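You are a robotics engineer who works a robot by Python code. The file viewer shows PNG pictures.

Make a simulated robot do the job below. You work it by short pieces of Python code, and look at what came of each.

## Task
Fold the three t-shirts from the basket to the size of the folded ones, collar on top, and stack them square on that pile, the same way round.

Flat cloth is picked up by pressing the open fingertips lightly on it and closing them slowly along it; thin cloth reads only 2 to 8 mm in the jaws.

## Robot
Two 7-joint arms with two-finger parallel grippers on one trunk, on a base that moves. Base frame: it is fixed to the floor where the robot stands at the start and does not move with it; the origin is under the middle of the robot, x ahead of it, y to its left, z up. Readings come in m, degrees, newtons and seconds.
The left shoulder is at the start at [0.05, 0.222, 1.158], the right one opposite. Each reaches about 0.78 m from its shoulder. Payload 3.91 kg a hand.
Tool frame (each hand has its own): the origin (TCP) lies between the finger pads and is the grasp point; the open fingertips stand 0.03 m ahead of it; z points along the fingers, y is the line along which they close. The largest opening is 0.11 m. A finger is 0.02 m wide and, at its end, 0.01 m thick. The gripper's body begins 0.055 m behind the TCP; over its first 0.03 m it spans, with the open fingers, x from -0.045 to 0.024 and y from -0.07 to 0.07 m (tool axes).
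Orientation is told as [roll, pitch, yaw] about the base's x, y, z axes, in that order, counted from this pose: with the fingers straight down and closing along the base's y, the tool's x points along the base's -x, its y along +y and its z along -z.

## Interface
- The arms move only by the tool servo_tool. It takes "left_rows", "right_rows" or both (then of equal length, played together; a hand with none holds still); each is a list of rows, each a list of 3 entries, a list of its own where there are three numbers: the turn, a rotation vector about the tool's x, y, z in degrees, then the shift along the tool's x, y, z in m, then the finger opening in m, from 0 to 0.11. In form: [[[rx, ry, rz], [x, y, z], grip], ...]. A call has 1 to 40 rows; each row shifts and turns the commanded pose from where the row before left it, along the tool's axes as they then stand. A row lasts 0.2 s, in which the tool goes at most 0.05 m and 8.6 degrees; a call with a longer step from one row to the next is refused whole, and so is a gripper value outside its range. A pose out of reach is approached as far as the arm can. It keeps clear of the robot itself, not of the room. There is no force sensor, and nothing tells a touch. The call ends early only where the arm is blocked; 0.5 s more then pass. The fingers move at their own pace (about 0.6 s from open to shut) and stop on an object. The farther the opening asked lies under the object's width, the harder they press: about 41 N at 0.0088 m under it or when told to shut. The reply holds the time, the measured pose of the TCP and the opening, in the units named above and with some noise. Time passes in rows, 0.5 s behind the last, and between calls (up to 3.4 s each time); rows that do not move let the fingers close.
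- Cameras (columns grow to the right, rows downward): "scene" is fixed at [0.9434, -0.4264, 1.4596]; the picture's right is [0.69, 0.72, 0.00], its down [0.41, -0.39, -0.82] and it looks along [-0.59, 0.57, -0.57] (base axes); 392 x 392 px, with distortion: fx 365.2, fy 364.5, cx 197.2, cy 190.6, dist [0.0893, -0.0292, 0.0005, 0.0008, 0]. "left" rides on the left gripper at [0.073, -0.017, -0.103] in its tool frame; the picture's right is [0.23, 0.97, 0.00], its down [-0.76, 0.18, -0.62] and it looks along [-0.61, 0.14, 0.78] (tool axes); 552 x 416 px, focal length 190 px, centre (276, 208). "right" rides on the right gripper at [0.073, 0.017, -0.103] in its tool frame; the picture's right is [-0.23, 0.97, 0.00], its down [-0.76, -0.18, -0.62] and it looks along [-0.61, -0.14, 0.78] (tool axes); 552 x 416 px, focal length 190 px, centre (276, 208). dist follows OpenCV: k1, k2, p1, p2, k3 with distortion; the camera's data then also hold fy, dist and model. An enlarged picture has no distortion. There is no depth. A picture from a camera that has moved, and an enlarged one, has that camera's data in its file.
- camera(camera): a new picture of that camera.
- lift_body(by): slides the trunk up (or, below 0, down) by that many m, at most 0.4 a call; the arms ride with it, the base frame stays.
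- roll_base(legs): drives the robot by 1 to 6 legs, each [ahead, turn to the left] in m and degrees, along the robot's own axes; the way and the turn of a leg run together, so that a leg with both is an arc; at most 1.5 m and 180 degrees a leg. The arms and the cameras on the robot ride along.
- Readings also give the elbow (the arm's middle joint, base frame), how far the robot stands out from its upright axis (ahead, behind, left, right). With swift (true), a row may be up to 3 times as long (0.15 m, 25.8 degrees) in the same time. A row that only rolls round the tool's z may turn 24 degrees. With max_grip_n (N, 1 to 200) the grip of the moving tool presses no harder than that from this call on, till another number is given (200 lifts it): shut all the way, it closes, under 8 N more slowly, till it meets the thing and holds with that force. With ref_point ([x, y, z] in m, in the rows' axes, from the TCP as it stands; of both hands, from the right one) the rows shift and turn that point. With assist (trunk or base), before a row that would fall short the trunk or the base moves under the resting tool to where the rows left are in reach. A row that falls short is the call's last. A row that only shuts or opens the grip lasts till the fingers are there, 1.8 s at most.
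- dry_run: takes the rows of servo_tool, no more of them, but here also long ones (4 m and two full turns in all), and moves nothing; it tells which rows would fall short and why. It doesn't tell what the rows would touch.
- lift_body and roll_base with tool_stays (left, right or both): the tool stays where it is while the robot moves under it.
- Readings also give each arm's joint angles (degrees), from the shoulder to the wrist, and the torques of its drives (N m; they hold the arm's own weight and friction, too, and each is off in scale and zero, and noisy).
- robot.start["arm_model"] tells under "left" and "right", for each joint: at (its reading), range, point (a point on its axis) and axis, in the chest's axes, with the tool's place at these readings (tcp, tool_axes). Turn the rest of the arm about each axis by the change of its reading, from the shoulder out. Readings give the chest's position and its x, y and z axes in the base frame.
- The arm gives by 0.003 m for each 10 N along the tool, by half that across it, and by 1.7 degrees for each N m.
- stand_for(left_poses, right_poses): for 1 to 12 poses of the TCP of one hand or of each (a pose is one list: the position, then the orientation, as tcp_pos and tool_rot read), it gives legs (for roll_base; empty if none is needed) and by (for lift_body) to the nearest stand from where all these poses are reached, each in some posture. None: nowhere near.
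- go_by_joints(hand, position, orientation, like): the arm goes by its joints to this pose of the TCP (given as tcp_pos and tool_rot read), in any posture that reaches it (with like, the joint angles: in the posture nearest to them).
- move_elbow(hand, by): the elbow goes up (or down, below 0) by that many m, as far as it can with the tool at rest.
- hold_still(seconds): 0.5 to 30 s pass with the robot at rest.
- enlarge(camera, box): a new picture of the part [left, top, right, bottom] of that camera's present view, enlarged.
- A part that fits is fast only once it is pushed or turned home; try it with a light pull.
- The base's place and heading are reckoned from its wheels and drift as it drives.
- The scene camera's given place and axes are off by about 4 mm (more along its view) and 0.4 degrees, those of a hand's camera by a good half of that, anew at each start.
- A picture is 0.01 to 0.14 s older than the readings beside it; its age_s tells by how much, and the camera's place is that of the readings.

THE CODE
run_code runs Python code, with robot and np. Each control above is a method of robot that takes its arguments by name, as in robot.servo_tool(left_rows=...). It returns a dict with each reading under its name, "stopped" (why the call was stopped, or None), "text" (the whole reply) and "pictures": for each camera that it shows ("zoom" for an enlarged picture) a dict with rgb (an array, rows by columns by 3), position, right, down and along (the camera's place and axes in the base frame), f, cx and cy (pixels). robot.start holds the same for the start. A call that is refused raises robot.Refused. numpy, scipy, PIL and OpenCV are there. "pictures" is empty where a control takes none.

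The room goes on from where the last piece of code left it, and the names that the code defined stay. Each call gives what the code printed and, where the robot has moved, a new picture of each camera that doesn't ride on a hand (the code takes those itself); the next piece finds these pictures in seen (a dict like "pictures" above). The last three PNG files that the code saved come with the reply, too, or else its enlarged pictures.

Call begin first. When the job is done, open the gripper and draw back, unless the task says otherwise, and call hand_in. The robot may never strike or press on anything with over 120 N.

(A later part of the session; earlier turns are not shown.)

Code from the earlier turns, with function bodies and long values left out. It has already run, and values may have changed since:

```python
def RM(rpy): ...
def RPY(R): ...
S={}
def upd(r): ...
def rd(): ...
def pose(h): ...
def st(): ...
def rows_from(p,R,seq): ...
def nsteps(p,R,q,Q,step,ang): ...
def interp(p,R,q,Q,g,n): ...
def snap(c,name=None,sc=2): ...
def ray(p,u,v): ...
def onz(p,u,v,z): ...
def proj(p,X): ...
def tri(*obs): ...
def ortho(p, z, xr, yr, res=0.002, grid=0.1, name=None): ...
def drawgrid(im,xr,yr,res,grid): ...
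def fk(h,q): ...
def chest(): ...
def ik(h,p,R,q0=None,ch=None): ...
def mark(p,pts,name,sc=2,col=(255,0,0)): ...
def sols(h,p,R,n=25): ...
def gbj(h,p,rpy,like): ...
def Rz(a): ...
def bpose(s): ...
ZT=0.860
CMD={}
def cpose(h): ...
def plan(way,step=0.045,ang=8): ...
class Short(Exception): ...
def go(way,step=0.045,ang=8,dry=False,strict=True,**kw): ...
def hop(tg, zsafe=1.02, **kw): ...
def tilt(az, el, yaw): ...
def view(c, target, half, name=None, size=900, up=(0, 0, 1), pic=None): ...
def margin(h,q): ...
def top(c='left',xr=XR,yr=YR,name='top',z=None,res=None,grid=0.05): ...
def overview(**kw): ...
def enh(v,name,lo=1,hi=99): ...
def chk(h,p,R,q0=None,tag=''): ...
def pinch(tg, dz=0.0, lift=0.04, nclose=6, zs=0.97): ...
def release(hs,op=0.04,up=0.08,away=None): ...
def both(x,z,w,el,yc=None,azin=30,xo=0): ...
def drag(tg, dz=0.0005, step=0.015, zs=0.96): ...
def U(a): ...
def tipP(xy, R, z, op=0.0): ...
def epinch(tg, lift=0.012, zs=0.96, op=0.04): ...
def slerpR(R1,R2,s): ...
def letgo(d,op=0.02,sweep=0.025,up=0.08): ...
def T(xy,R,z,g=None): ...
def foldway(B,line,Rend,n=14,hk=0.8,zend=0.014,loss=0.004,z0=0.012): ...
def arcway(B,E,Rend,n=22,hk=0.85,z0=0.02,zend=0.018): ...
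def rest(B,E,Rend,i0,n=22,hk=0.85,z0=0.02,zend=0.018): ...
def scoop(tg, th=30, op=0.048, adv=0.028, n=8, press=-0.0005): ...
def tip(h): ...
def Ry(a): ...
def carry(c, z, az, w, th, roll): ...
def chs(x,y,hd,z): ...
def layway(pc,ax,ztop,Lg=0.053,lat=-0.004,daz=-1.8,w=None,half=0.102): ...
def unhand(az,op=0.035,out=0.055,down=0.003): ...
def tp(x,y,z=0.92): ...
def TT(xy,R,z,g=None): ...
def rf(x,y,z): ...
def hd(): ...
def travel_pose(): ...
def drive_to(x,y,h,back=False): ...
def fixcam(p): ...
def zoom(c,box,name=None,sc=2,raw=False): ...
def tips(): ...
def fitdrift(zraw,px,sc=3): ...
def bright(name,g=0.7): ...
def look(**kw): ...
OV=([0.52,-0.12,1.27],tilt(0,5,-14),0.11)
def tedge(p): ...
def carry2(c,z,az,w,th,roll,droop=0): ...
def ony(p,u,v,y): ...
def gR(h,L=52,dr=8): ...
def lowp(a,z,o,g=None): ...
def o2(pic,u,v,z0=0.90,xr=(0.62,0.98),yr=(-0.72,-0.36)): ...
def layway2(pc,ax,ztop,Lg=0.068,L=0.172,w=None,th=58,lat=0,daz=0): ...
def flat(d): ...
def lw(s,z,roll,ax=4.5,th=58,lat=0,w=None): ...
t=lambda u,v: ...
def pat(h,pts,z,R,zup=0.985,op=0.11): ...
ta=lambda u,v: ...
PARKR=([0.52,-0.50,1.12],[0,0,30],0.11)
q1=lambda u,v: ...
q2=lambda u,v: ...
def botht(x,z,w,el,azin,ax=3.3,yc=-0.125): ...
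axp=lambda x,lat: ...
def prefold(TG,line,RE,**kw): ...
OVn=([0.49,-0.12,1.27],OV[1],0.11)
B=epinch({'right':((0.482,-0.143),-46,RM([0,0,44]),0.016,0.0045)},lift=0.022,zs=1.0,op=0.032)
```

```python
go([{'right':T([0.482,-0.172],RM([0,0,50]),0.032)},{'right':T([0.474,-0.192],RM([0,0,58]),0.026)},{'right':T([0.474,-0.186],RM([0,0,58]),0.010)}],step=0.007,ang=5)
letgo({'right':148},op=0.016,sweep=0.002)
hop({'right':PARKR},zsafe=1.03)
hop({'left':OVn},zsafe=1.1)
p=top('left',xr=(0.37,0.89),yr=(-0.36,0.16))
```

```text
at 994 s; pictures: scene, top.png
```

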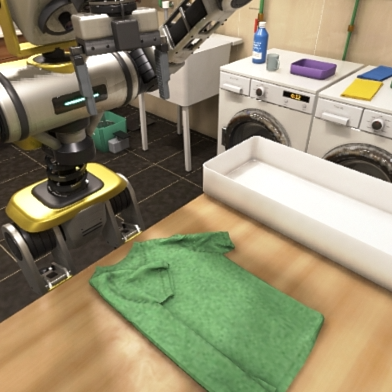

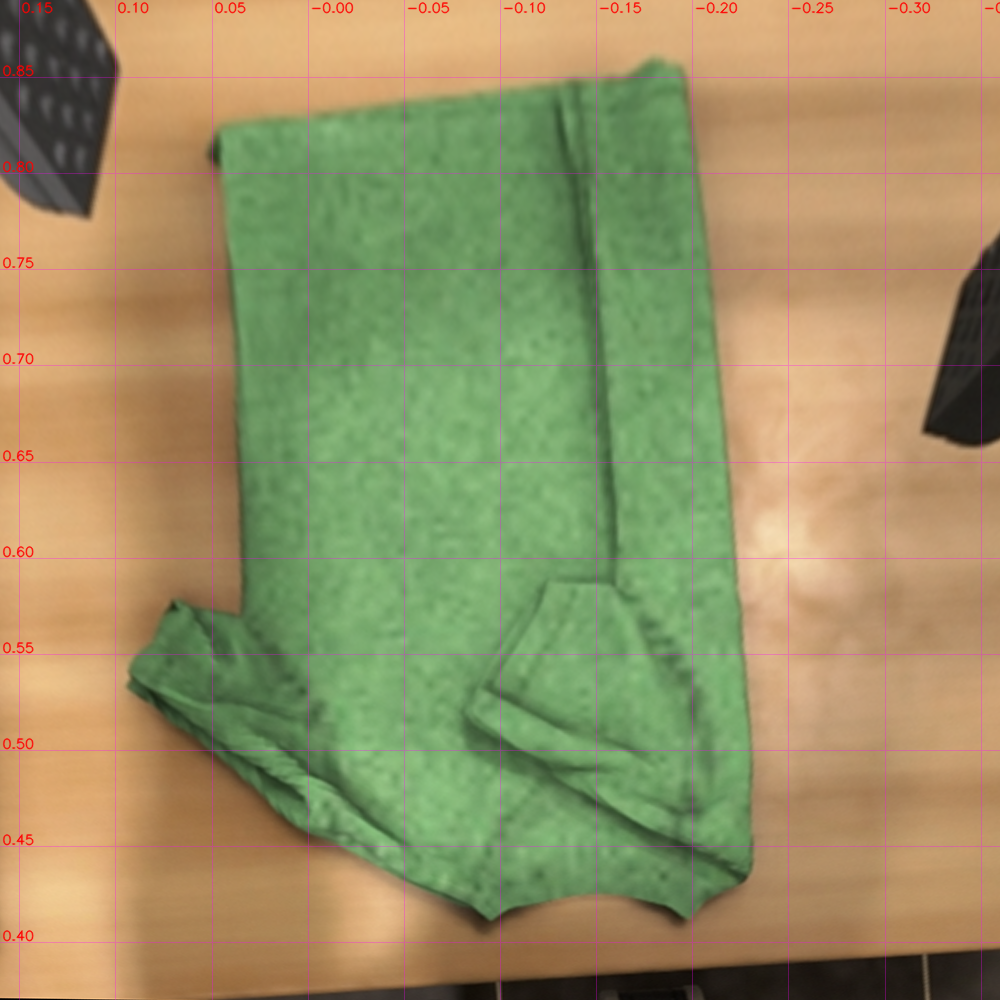

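```python
hop({'left':([0.56,0.0,1.14],[0,0,-30],0.06),'right':([0.50,-0.36,1.12],[0,0,0],0.06)},zsafe=1.12)
r=upd(robot.roll_base(legs=[[0,19]])); CMD.clear(); st()
TG={'left':((0.550,0.086),-121,tilt(-31,10,-31),0.022,0.001),'right':((0.805,0.046),-85,tilt(5,25,5),0.022,0.0005)}
RE={'left':tilt(5,10,35),'right':tilt(55,35,5)}
KW=dict(loss={'left':0.010,'right':-0.008},hk={'left':0.7,'right':0.8})
LINE=((0.45,-0.053),5.3)
go(prefold(TG,LINE,RE,**KW),step=1,ang=90,dry=True)
hop({'left':T([0.54,0.075],tilt(-31,10,-31),0.12,0.06),'right':T([0.785,0.02],tilt(5,25,5),0.12,0.06)},zsafe=1.03)
pl=top('left',xr=(0.46,0.64),yr=(-0.04,0.14),name='tl',z=ZT+0.007,grid=0.02)
pr=top('right',xr=(0.70,0.88),yr=(-0.08,0.10),name='tr',z=ZT+0.005,grid=0.02)
```

```text
t 997.1 base [0.1972, -0.1118, 22.7] chest [0.1961, -0.112, 1.1975] stopped None
  left [0.5078, 0.1108, 1.1384] [-0.1, -0.4, -11.2] 0.0601 J [112.1, 32.5, -89.6, 109.1, 111.5, -95.0, 44.4] elb [0.3276, 0.3366, 1.2959]
  right [0.5642, -0.2486, 1.1203] [0.3, 0.2, 19.0] 0.0602 J [94.1, 72.9, -66.8, 133.3, 110.5, -108.3, 67.2] elb [0.5284, -0.5168, 1.2099]
every row is in reach (rows 6)
at 999 s; pictures: scene, tl.png, tr.png
```

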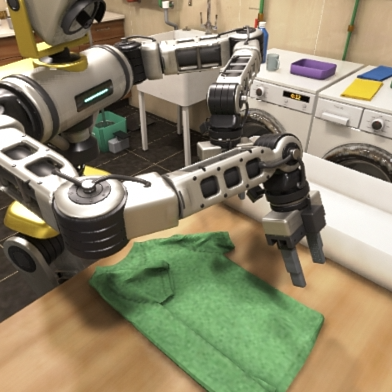

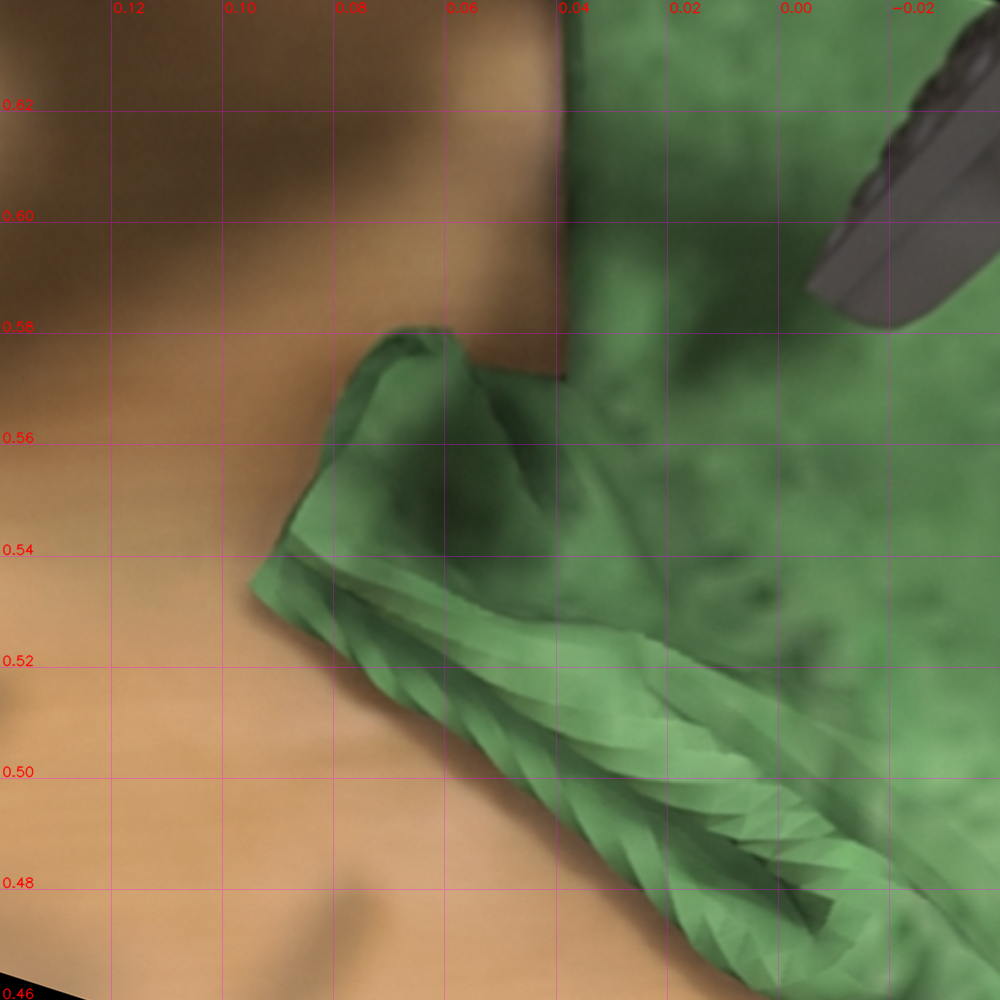

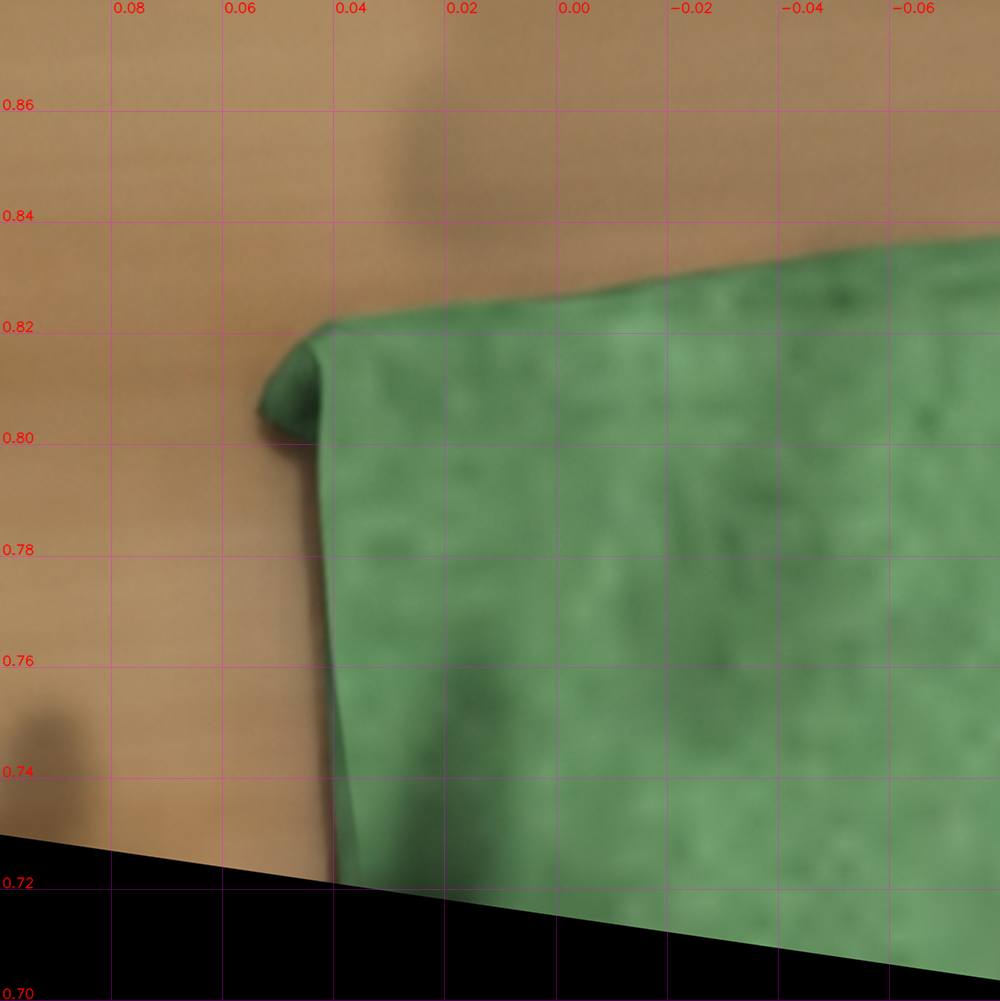

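```python
TG={'left':((0.548,0.087),-121,tilt(-31,10,-31),0.024,0.001),'right':((0.803,0.044),-85,tilt(5,25,5),0.021,0.0005)}
B=epinch(TG,lift=0.012,zs=0.96)
assert min(S['left_grip_width'],S['right_grip_width'])>0.0012
f=foldway(B,LINE,RE,zend={'left':0.02,'right':0.014},**KW)
go(f,step=0.03,ang=7); st()
c=view('scene',[0.62,-0.10,0.87],0.26,'sc')
a=view('left',tip('left')+[0,0.04,-0.005],0.09,'vl')
```

```text
{'left': 0.0032, 'right': 0.0023}
t 1007.4 base [0.1972, -0.1118, 22.7] chest [0.196, -0.1125, 1.1914] stopped None
  left [0.5532, -0.148, 0.9109] [-4.8, -8.3, 35.6] 0.0032 J [82.1, -15.7, -101.5, 85.4, 73.3, -79.6, 117.1] elb [0.4536, 0.1258, 1.1513]
  right [0.8019, -0.0841, 0.9062] [28.4, -21.4, -0.6] 0.0023 J [67.1, 47.8, -81.1, 87.5, 69.8, -46.3, 59.4] elb [0.5911, -0.4177, 1.1106]
at 1007 s; pictures: scene, sc.png, vl.png
```

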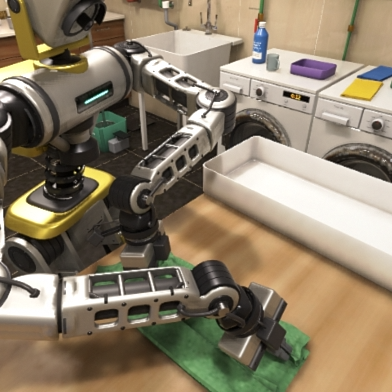

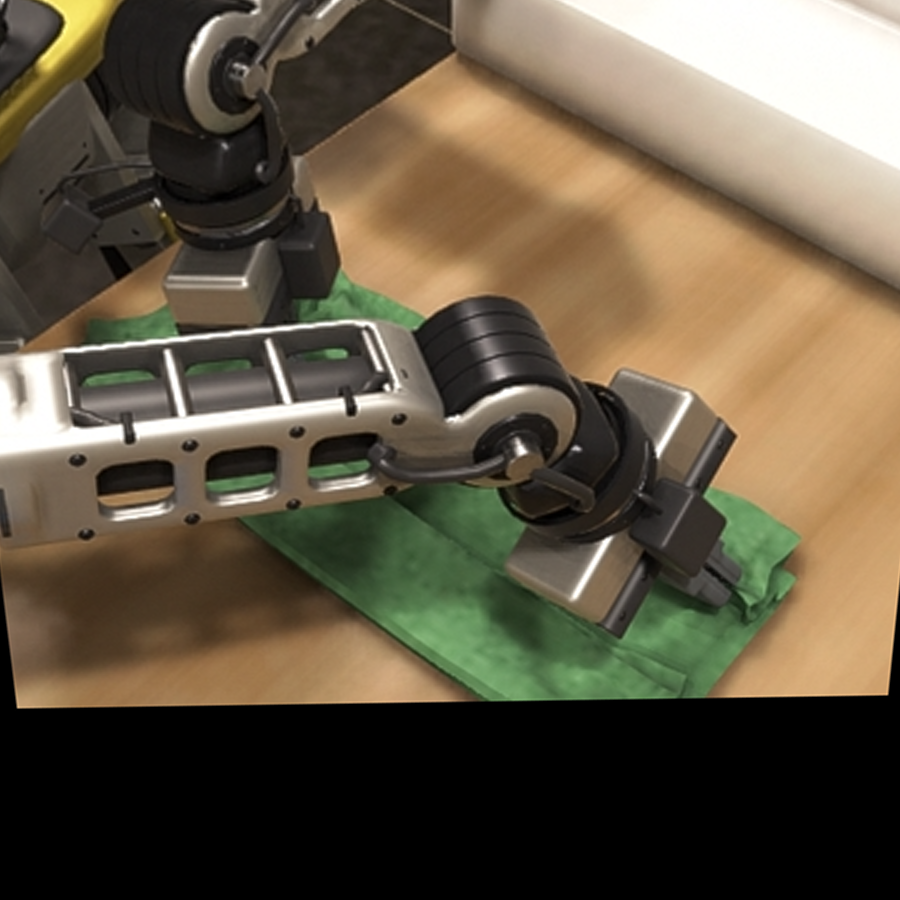

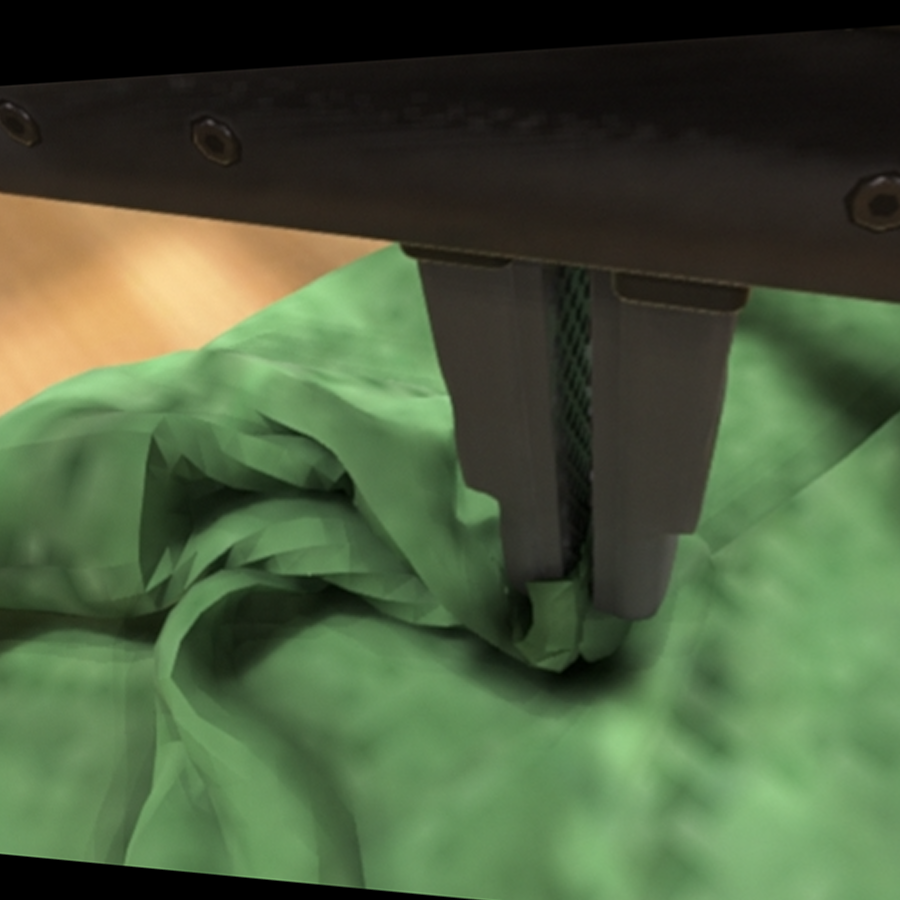

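```python
print([onz(a,u,v,0.878).round(3) for u,v in[(5,410),(200,348),(395,245)]])
go([{'left':(cpose('left')[0]+U(-70)*0.010,)}],step=0.005)
letgo({'left':-55,'right':-85},sweep=0.010)
hop({'right':([0.60,-0.28,1.10],[0,0,30],0.11),'left':([0.50,0.06,1.14],[0,0,0],0.11)},zsafe=1.0)
r=upd(robot.roll_base(legs=[[0,-19]])); CMD.clear(); st()
hop({'right':PARKR},zsafe=1.1)
hop({'left':OVn},zsafe=1.1)
p=top('left',xr=(0.37,0.89),yr=(-0.36,0.16))
c=view('scene',[0.58,-0.12,0.87],0.2,'sc')
```

```text
[array([ 0.484, -0.045,  0.878]), array([ 0.526, -0.049,  0.878]), array([ 0.584, -0.039,  0.878])]
t 1014.6 base [0.1953, -0.1143, 3.1] chest [0.1981, -0.1114, 1.2007] stopped None
  left [0.5408, -0.0512, 1.1427] [-0.1, 0.0, -19.3] 0.11 J [102.6, 23.6, -77.5, 109.4, 107.3, -102.2, 66.8] elb [0.5033, 0.2313, 1.2653]
  right [0.5235, -0.4048, 1.0998] [-0.3, 0.4, 10.6] 0.1099 J [89.9, 78.9, -69.5, 128.5, 103.0, -106.2, 43.6] elb [0.3488, -0.6157, 1.2073]
at 1018 s; pictures: scene, top.png, sc.png
```

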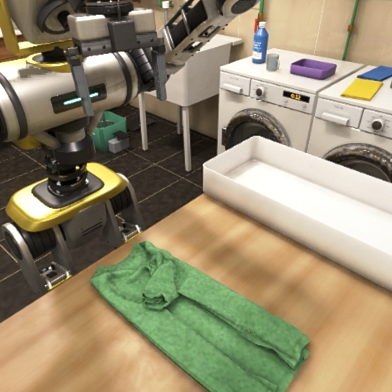

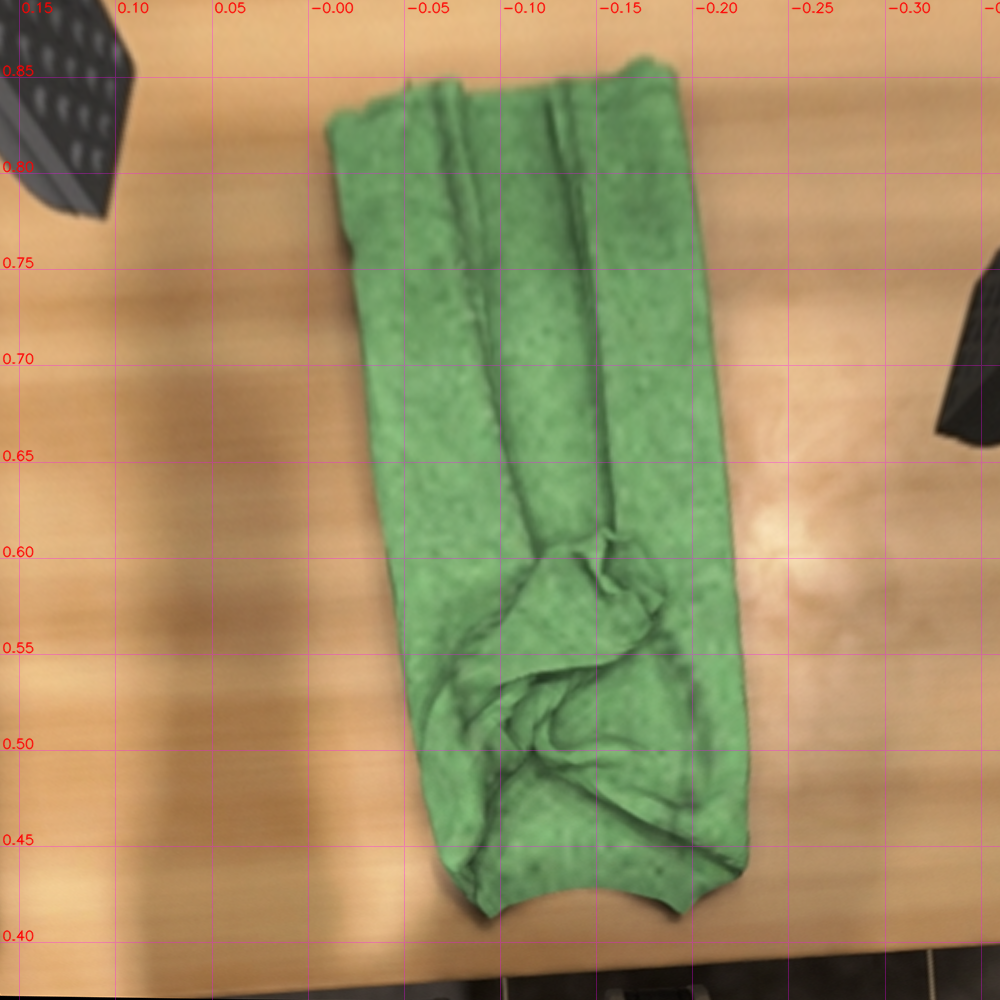

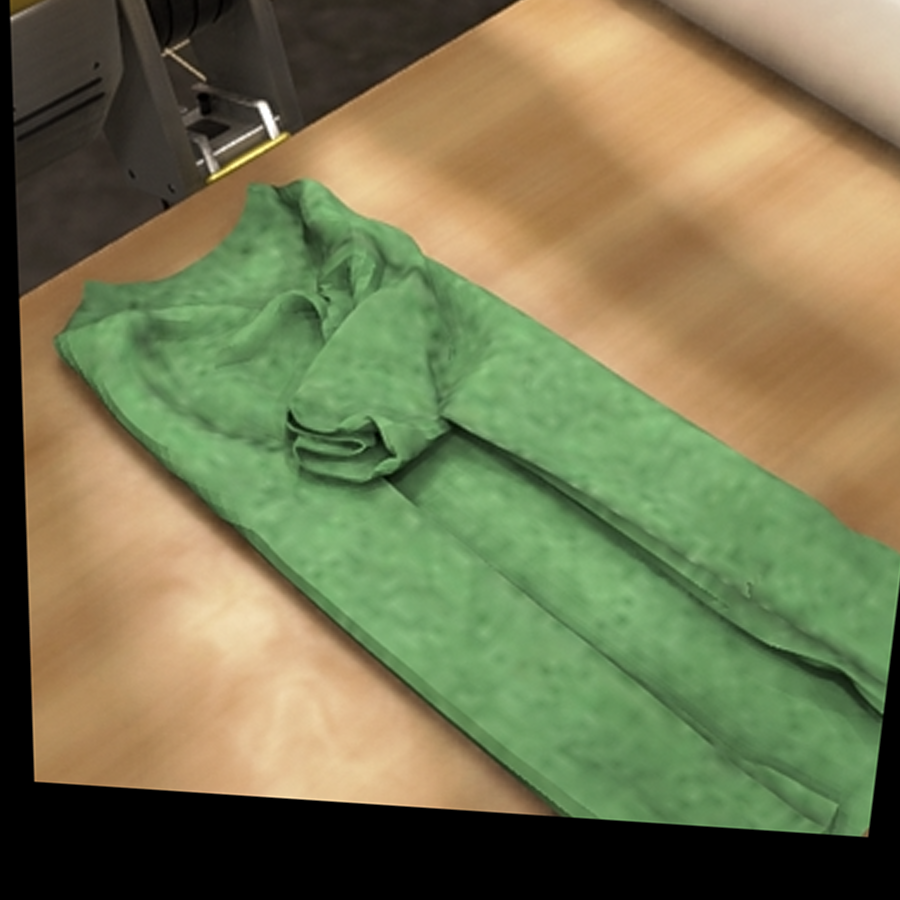

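```python
hop({'left':([0.50,-0.10,1.03],[0,0,-5],0.11)},zsafe=1.03)
pl=top('left',xr=(0.40,0.63),yr=(-0.25,-0.02),name='tl',z=ZT+0.015,grid=0.02)
go({'left':([0.47,-0.17,0.99],tilt(30,25,35),0.11)})
vl=view('left',[0.51,-0.11,0.875],0.09,'vl')
```

```text
at 1021 s; pictures: scene, tl.png, vl.png
```

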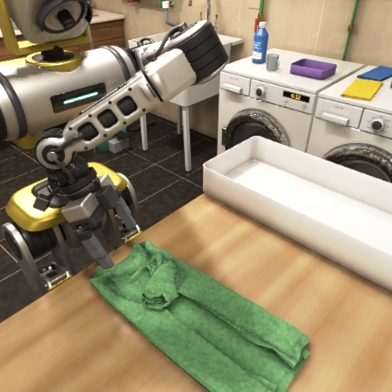

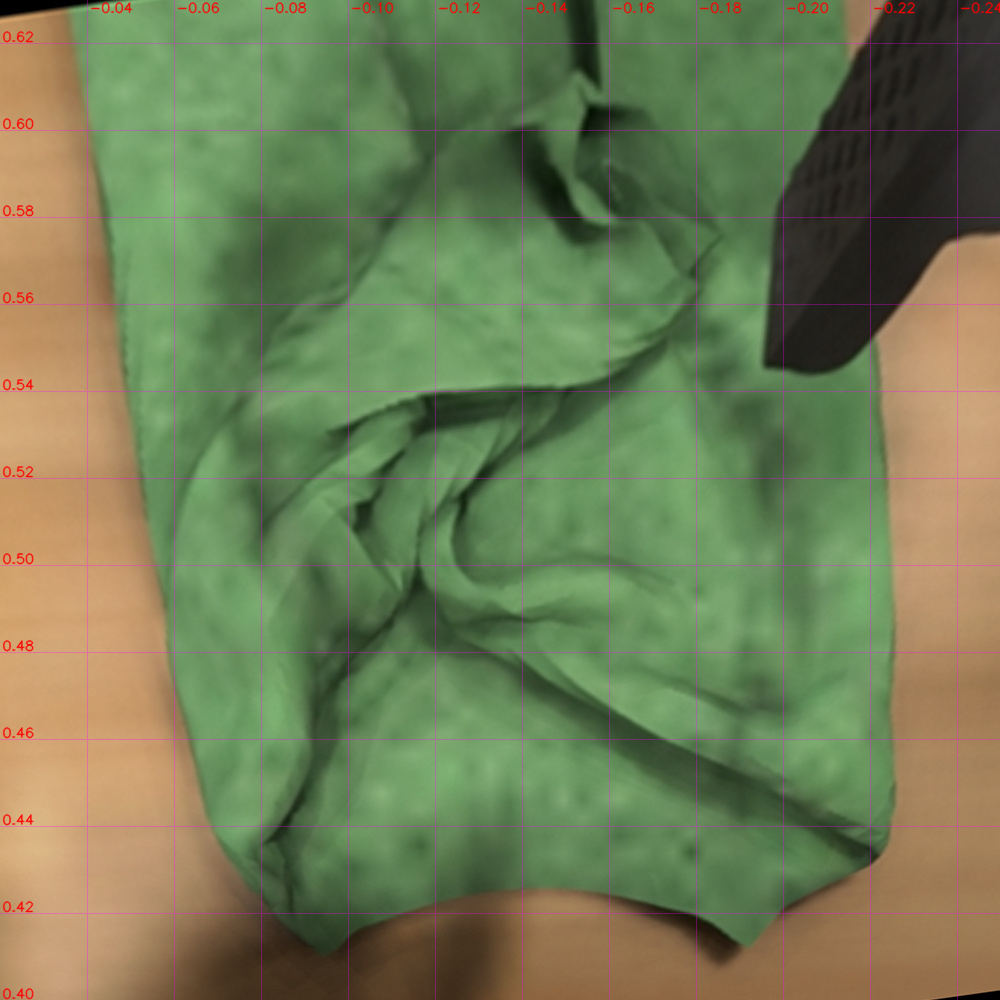

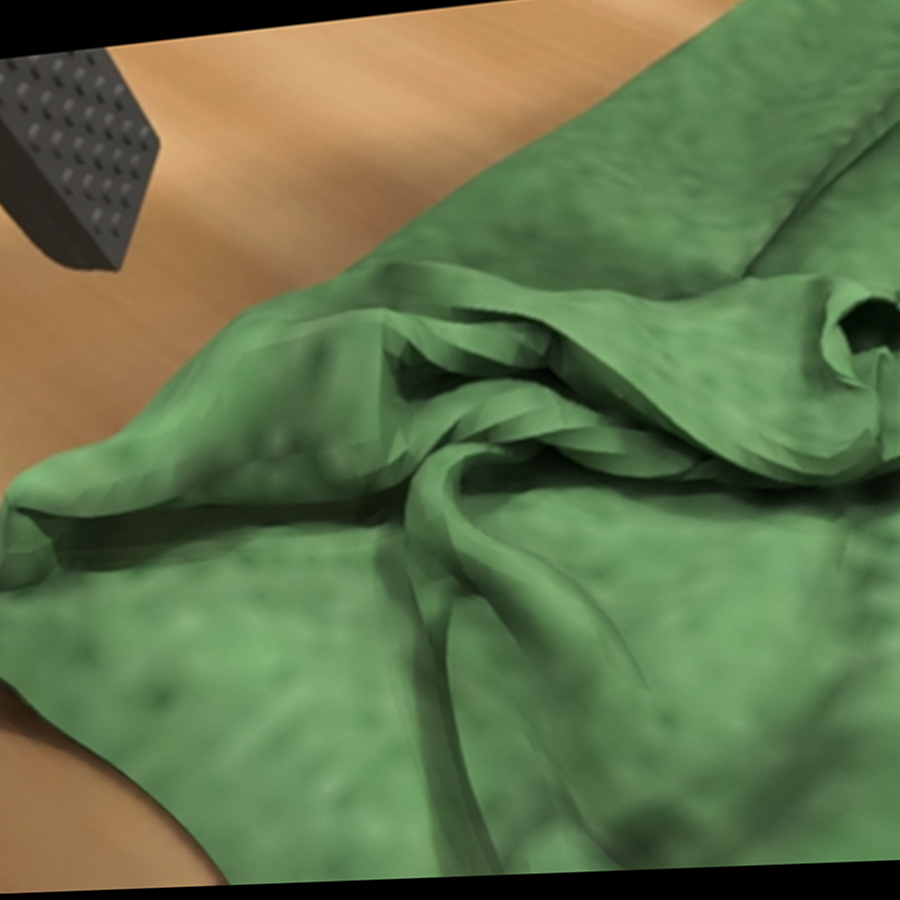

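```python
B=epinch({'left':((0.590,-0.168),130,RM([0,0,40]),0.024,0.009)},lift=0.03,zs=1.0,op=0.038)
assert S['left_grip_width']>0.0012
a=view('left',tip('left')-[0,0,0.01],0.06,'vl')
go([{'left':T([0.565,-0.11],RM([0,0,25]),0.085)},{'left':T([0.55,-0.05],RM([0,0,5]),0.115)}],step=0.02,ang=7)
c=view('scene',[0.54,-0.08,0.89],0.14,'sc')
```

```text
{'left': 0.0039}
at 1029 s; pictures: scene, vl.png, sc.png
```

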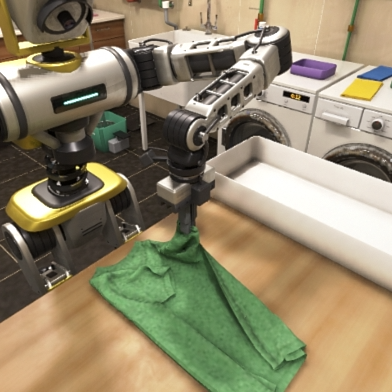

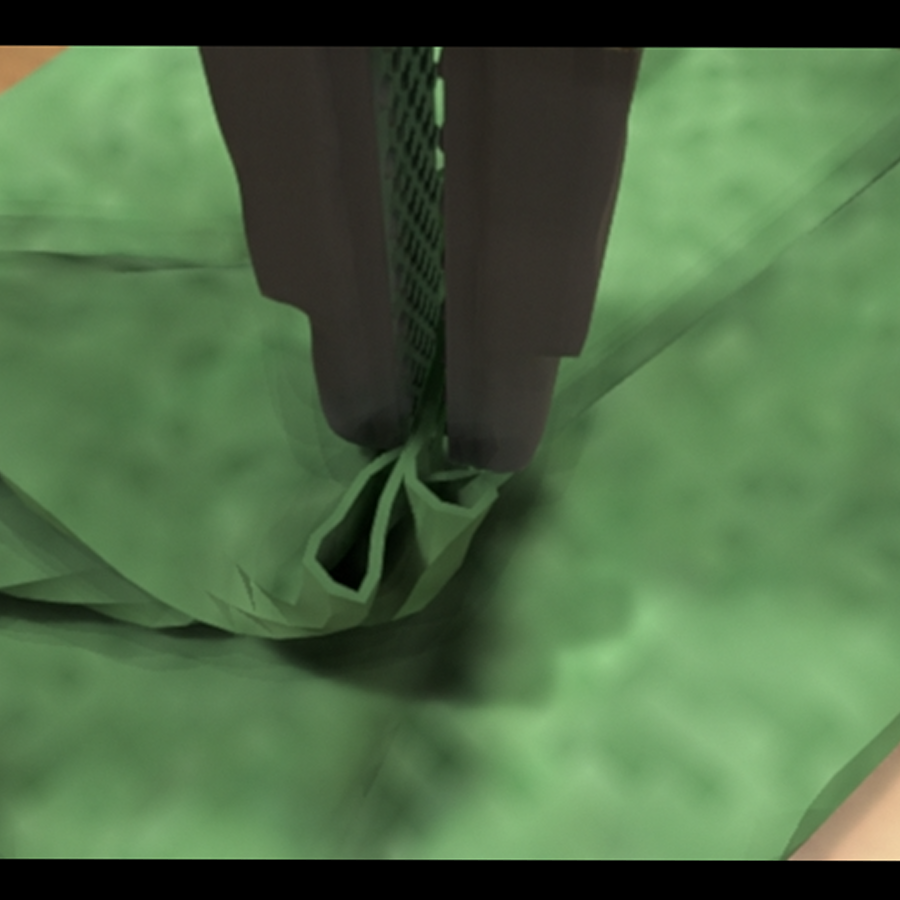

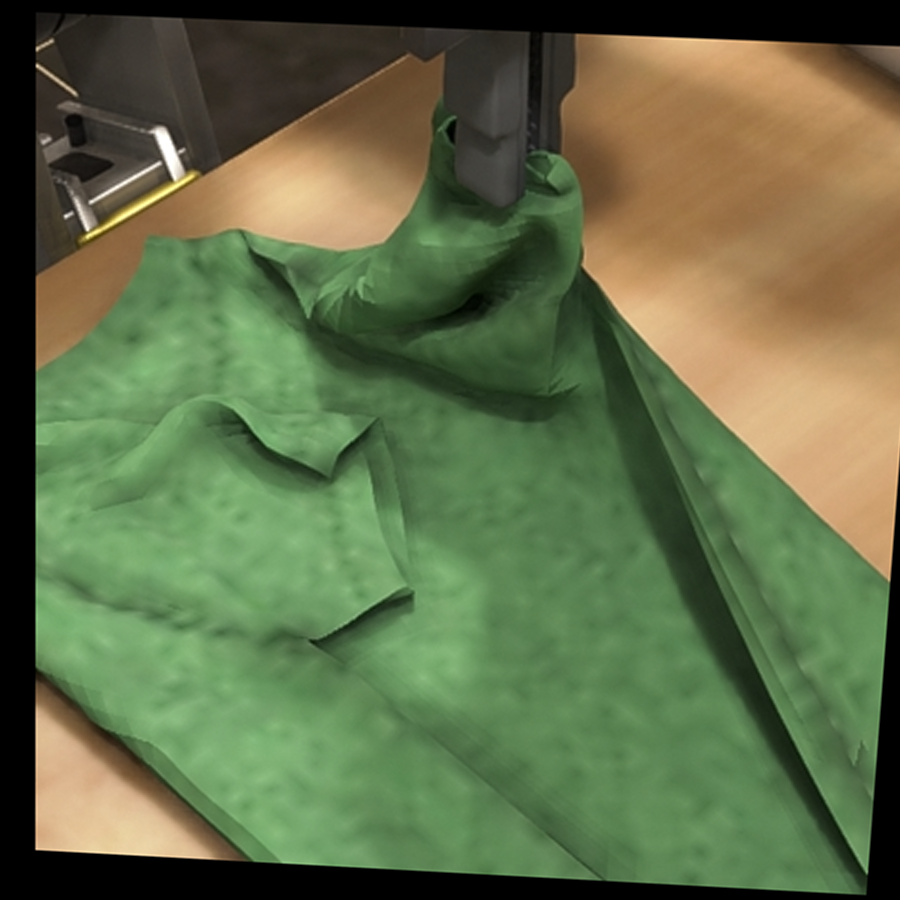

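```python
go([{'left':T([0.545,0.0],RM([0,0,-12]),0.105)},{'left':T([0.54,0.05],RM([0,0,-25]),0.06)},{'left':T([0.538,0.072],RM([0,0,-30]),0.012)}],step=0.02,ang=7)
letgo({'left':60},sweep=0.006)
go({'left':([0.51,-0.02,1.06],[0,0,-5],0.11)})
pl=top('left',xr=(0.39,0.66),yr=(-0.16,0.11),name='tl',z=ZT+0.008,grid=0.02)
c=view('scene',[0.54,-0.03,0.87],0.14,'sc')
```

```text
at 1034 s; pictures: scene, tl.png, sc.png
```

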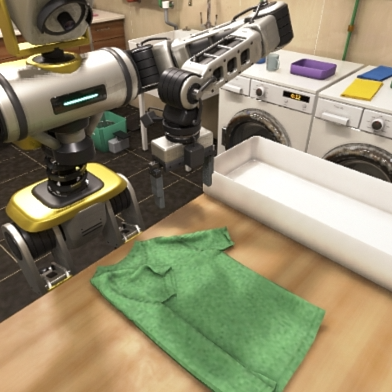

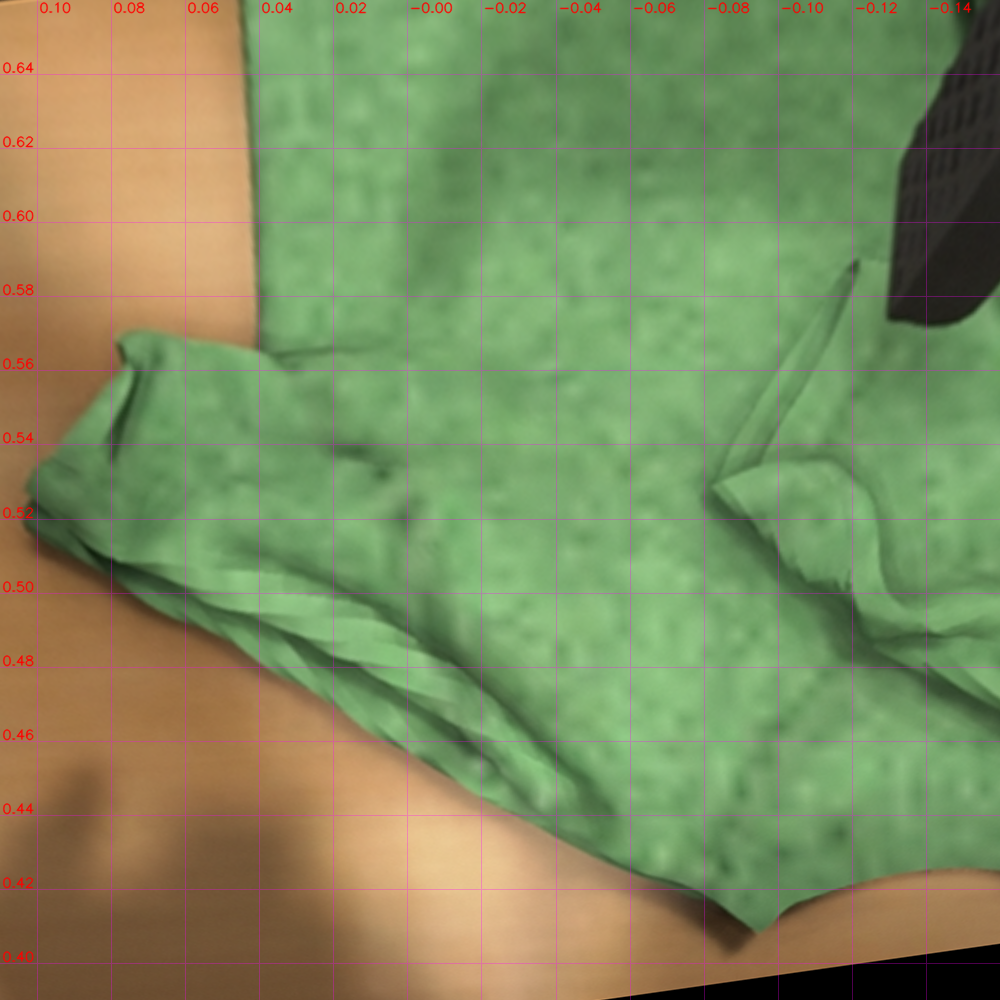

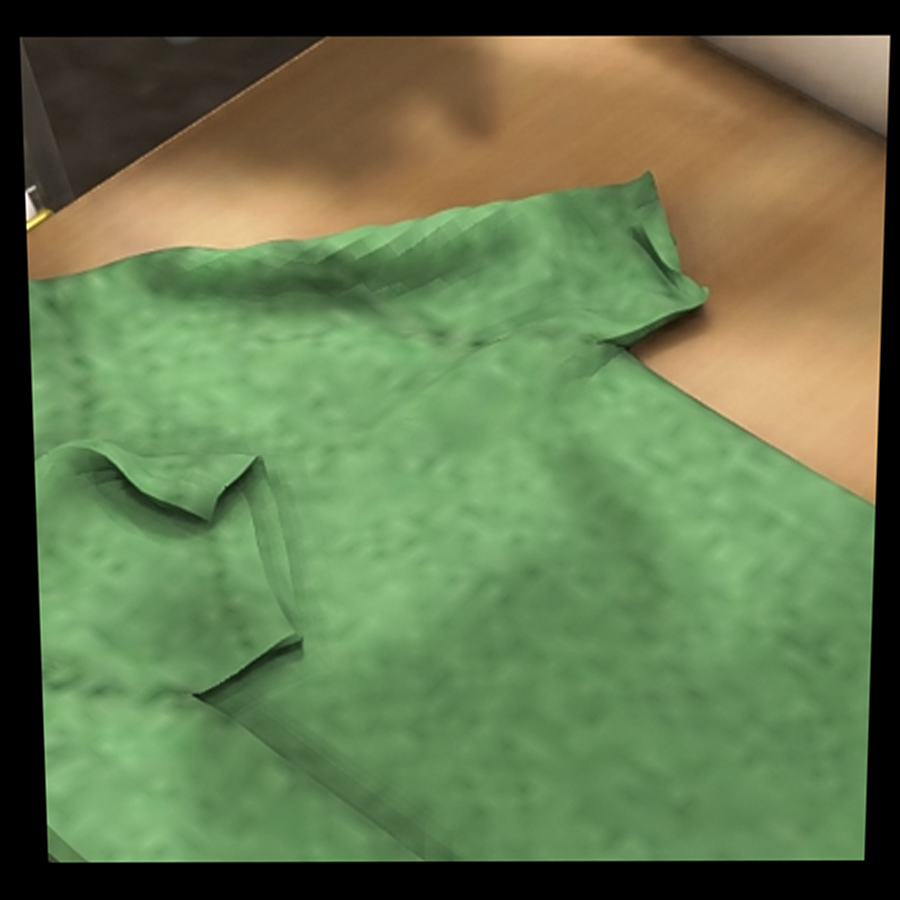

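```python
Rr=RM([0,0,-110])
pinch({'left':(0.497,0.036,Rr,0.03,0.009)},lift=0.02,zs=1.0)
if S['left_grip_width']>0.001:
    go([{'left':T([0.503,0.033],Rr,0.055)}],step=0.01)
    a=view('left',[0.485,0.03,0.885],0.07,'vl')
    go([{'left':T([0.478,0.042],Rr,0.035)},{'left':T([0.476,0.043],Rr,0.008)}],step=0.008)
release(['left'],op=0.022,up=0.08)
go({'left':([0.51,-0.02,1.06],[0,0,-5],0.11)})
pl=top('left',xr=(0.39,0.66),yr=(-0.16,0.11),name='tl',z=ZT+0.008,grid=0.02)
c=view('scene',[0.54,-0.03,0.87],0.14,'sc')
```

```text
{'left': (0.0023, [0.4952, 0.0359, 0.9198])}
at 1051 s; pictures: scene, vl.png, tl.png, sc.png
```

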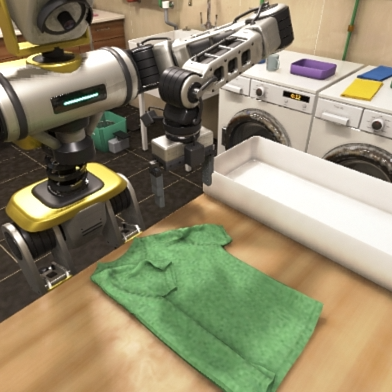

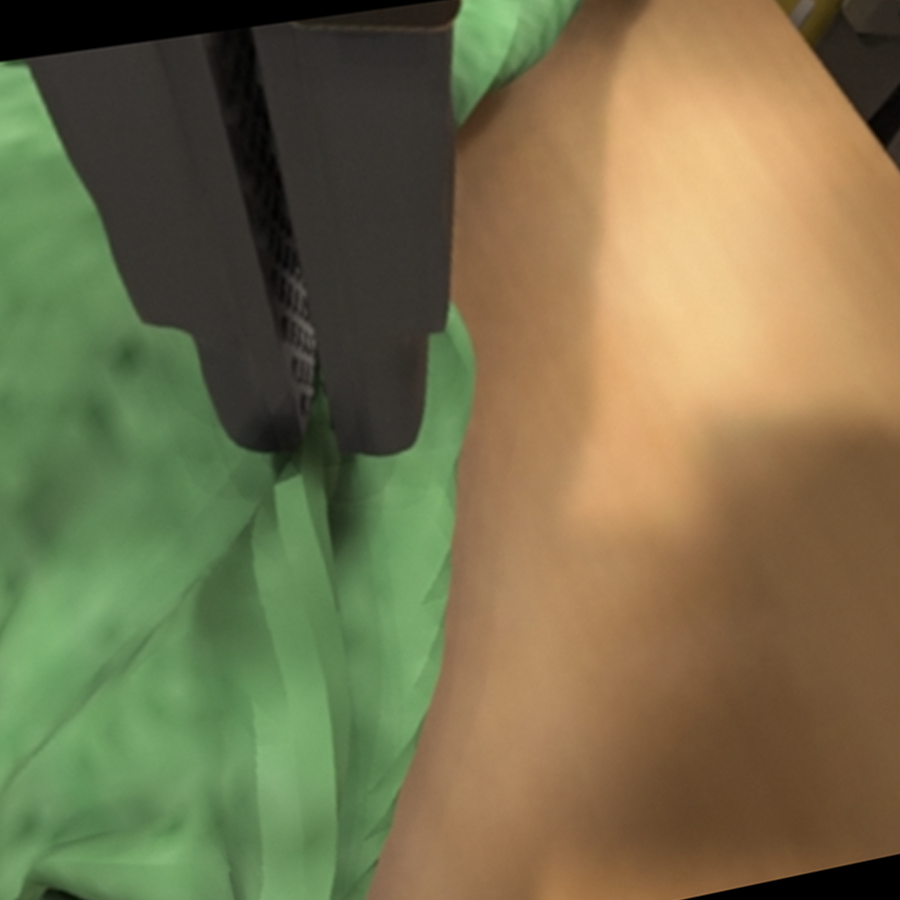

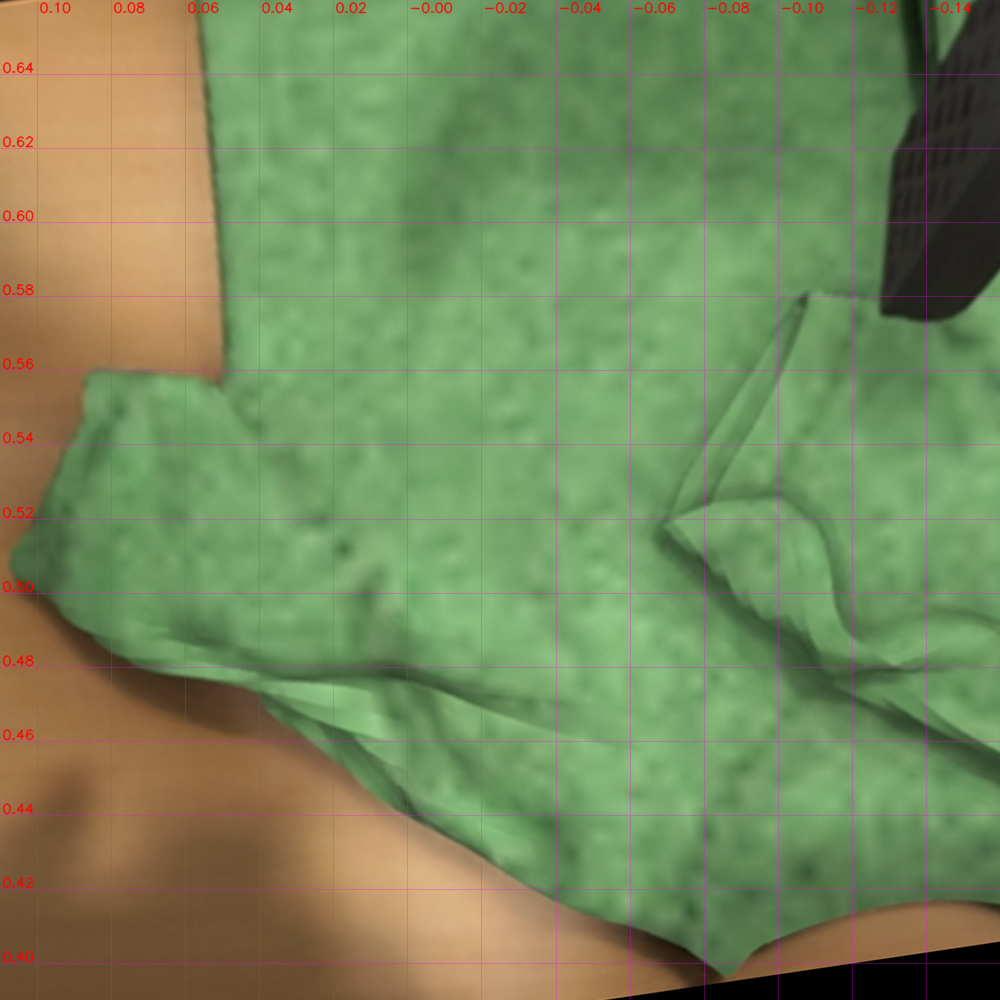

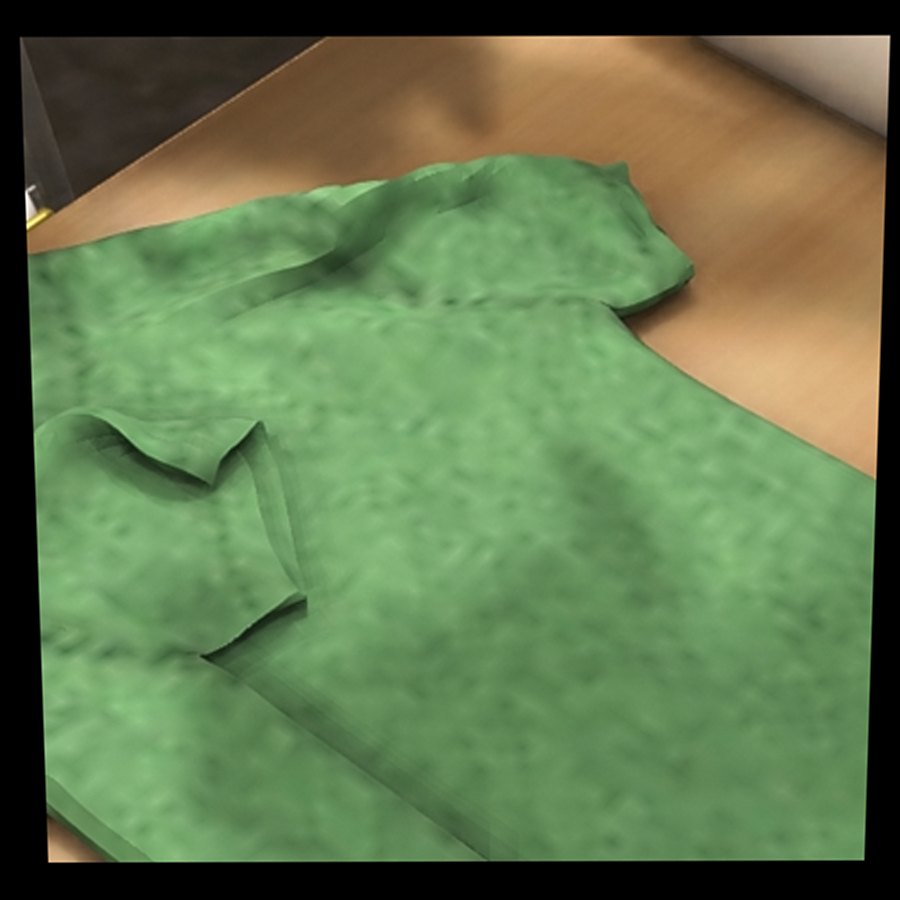

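```python
def pat2(h,pts,R,op,dz,up=0.035):
    w=[]
    for xy in pts: w+=[{h:T(xy,R,up,op),'step':0.03},{h:T(xy,R,dz,op),'step':0.012},{h:(None,),'n':1},{h:T(xy,R,up,op),'step':0.02}]
    return w
drag({'left':((0.537,-0.118),(0.497,-0.080),RM([0,0,-40]),0.0)},dz=0.0095,step=0.01,zs=0.97)
Rr=RM([0,0,-15])
go([{'left':T([0.49,0.05],Rr,0.06,0.03)}]+pat2('left',[(0.494,0.068),(0.478,0.022)],Rr,0.025,0.004))
hop({'left':OVn},zsafe=1.05)
p=top('left',xr=(0.37,0.89),yr=(-0.36,0.16))
c=view('scene',[0.54,-0.03,0.87],0.14,'sc')
```

```text
at 1063 s; pictures: scene, top.png, sc.png
```

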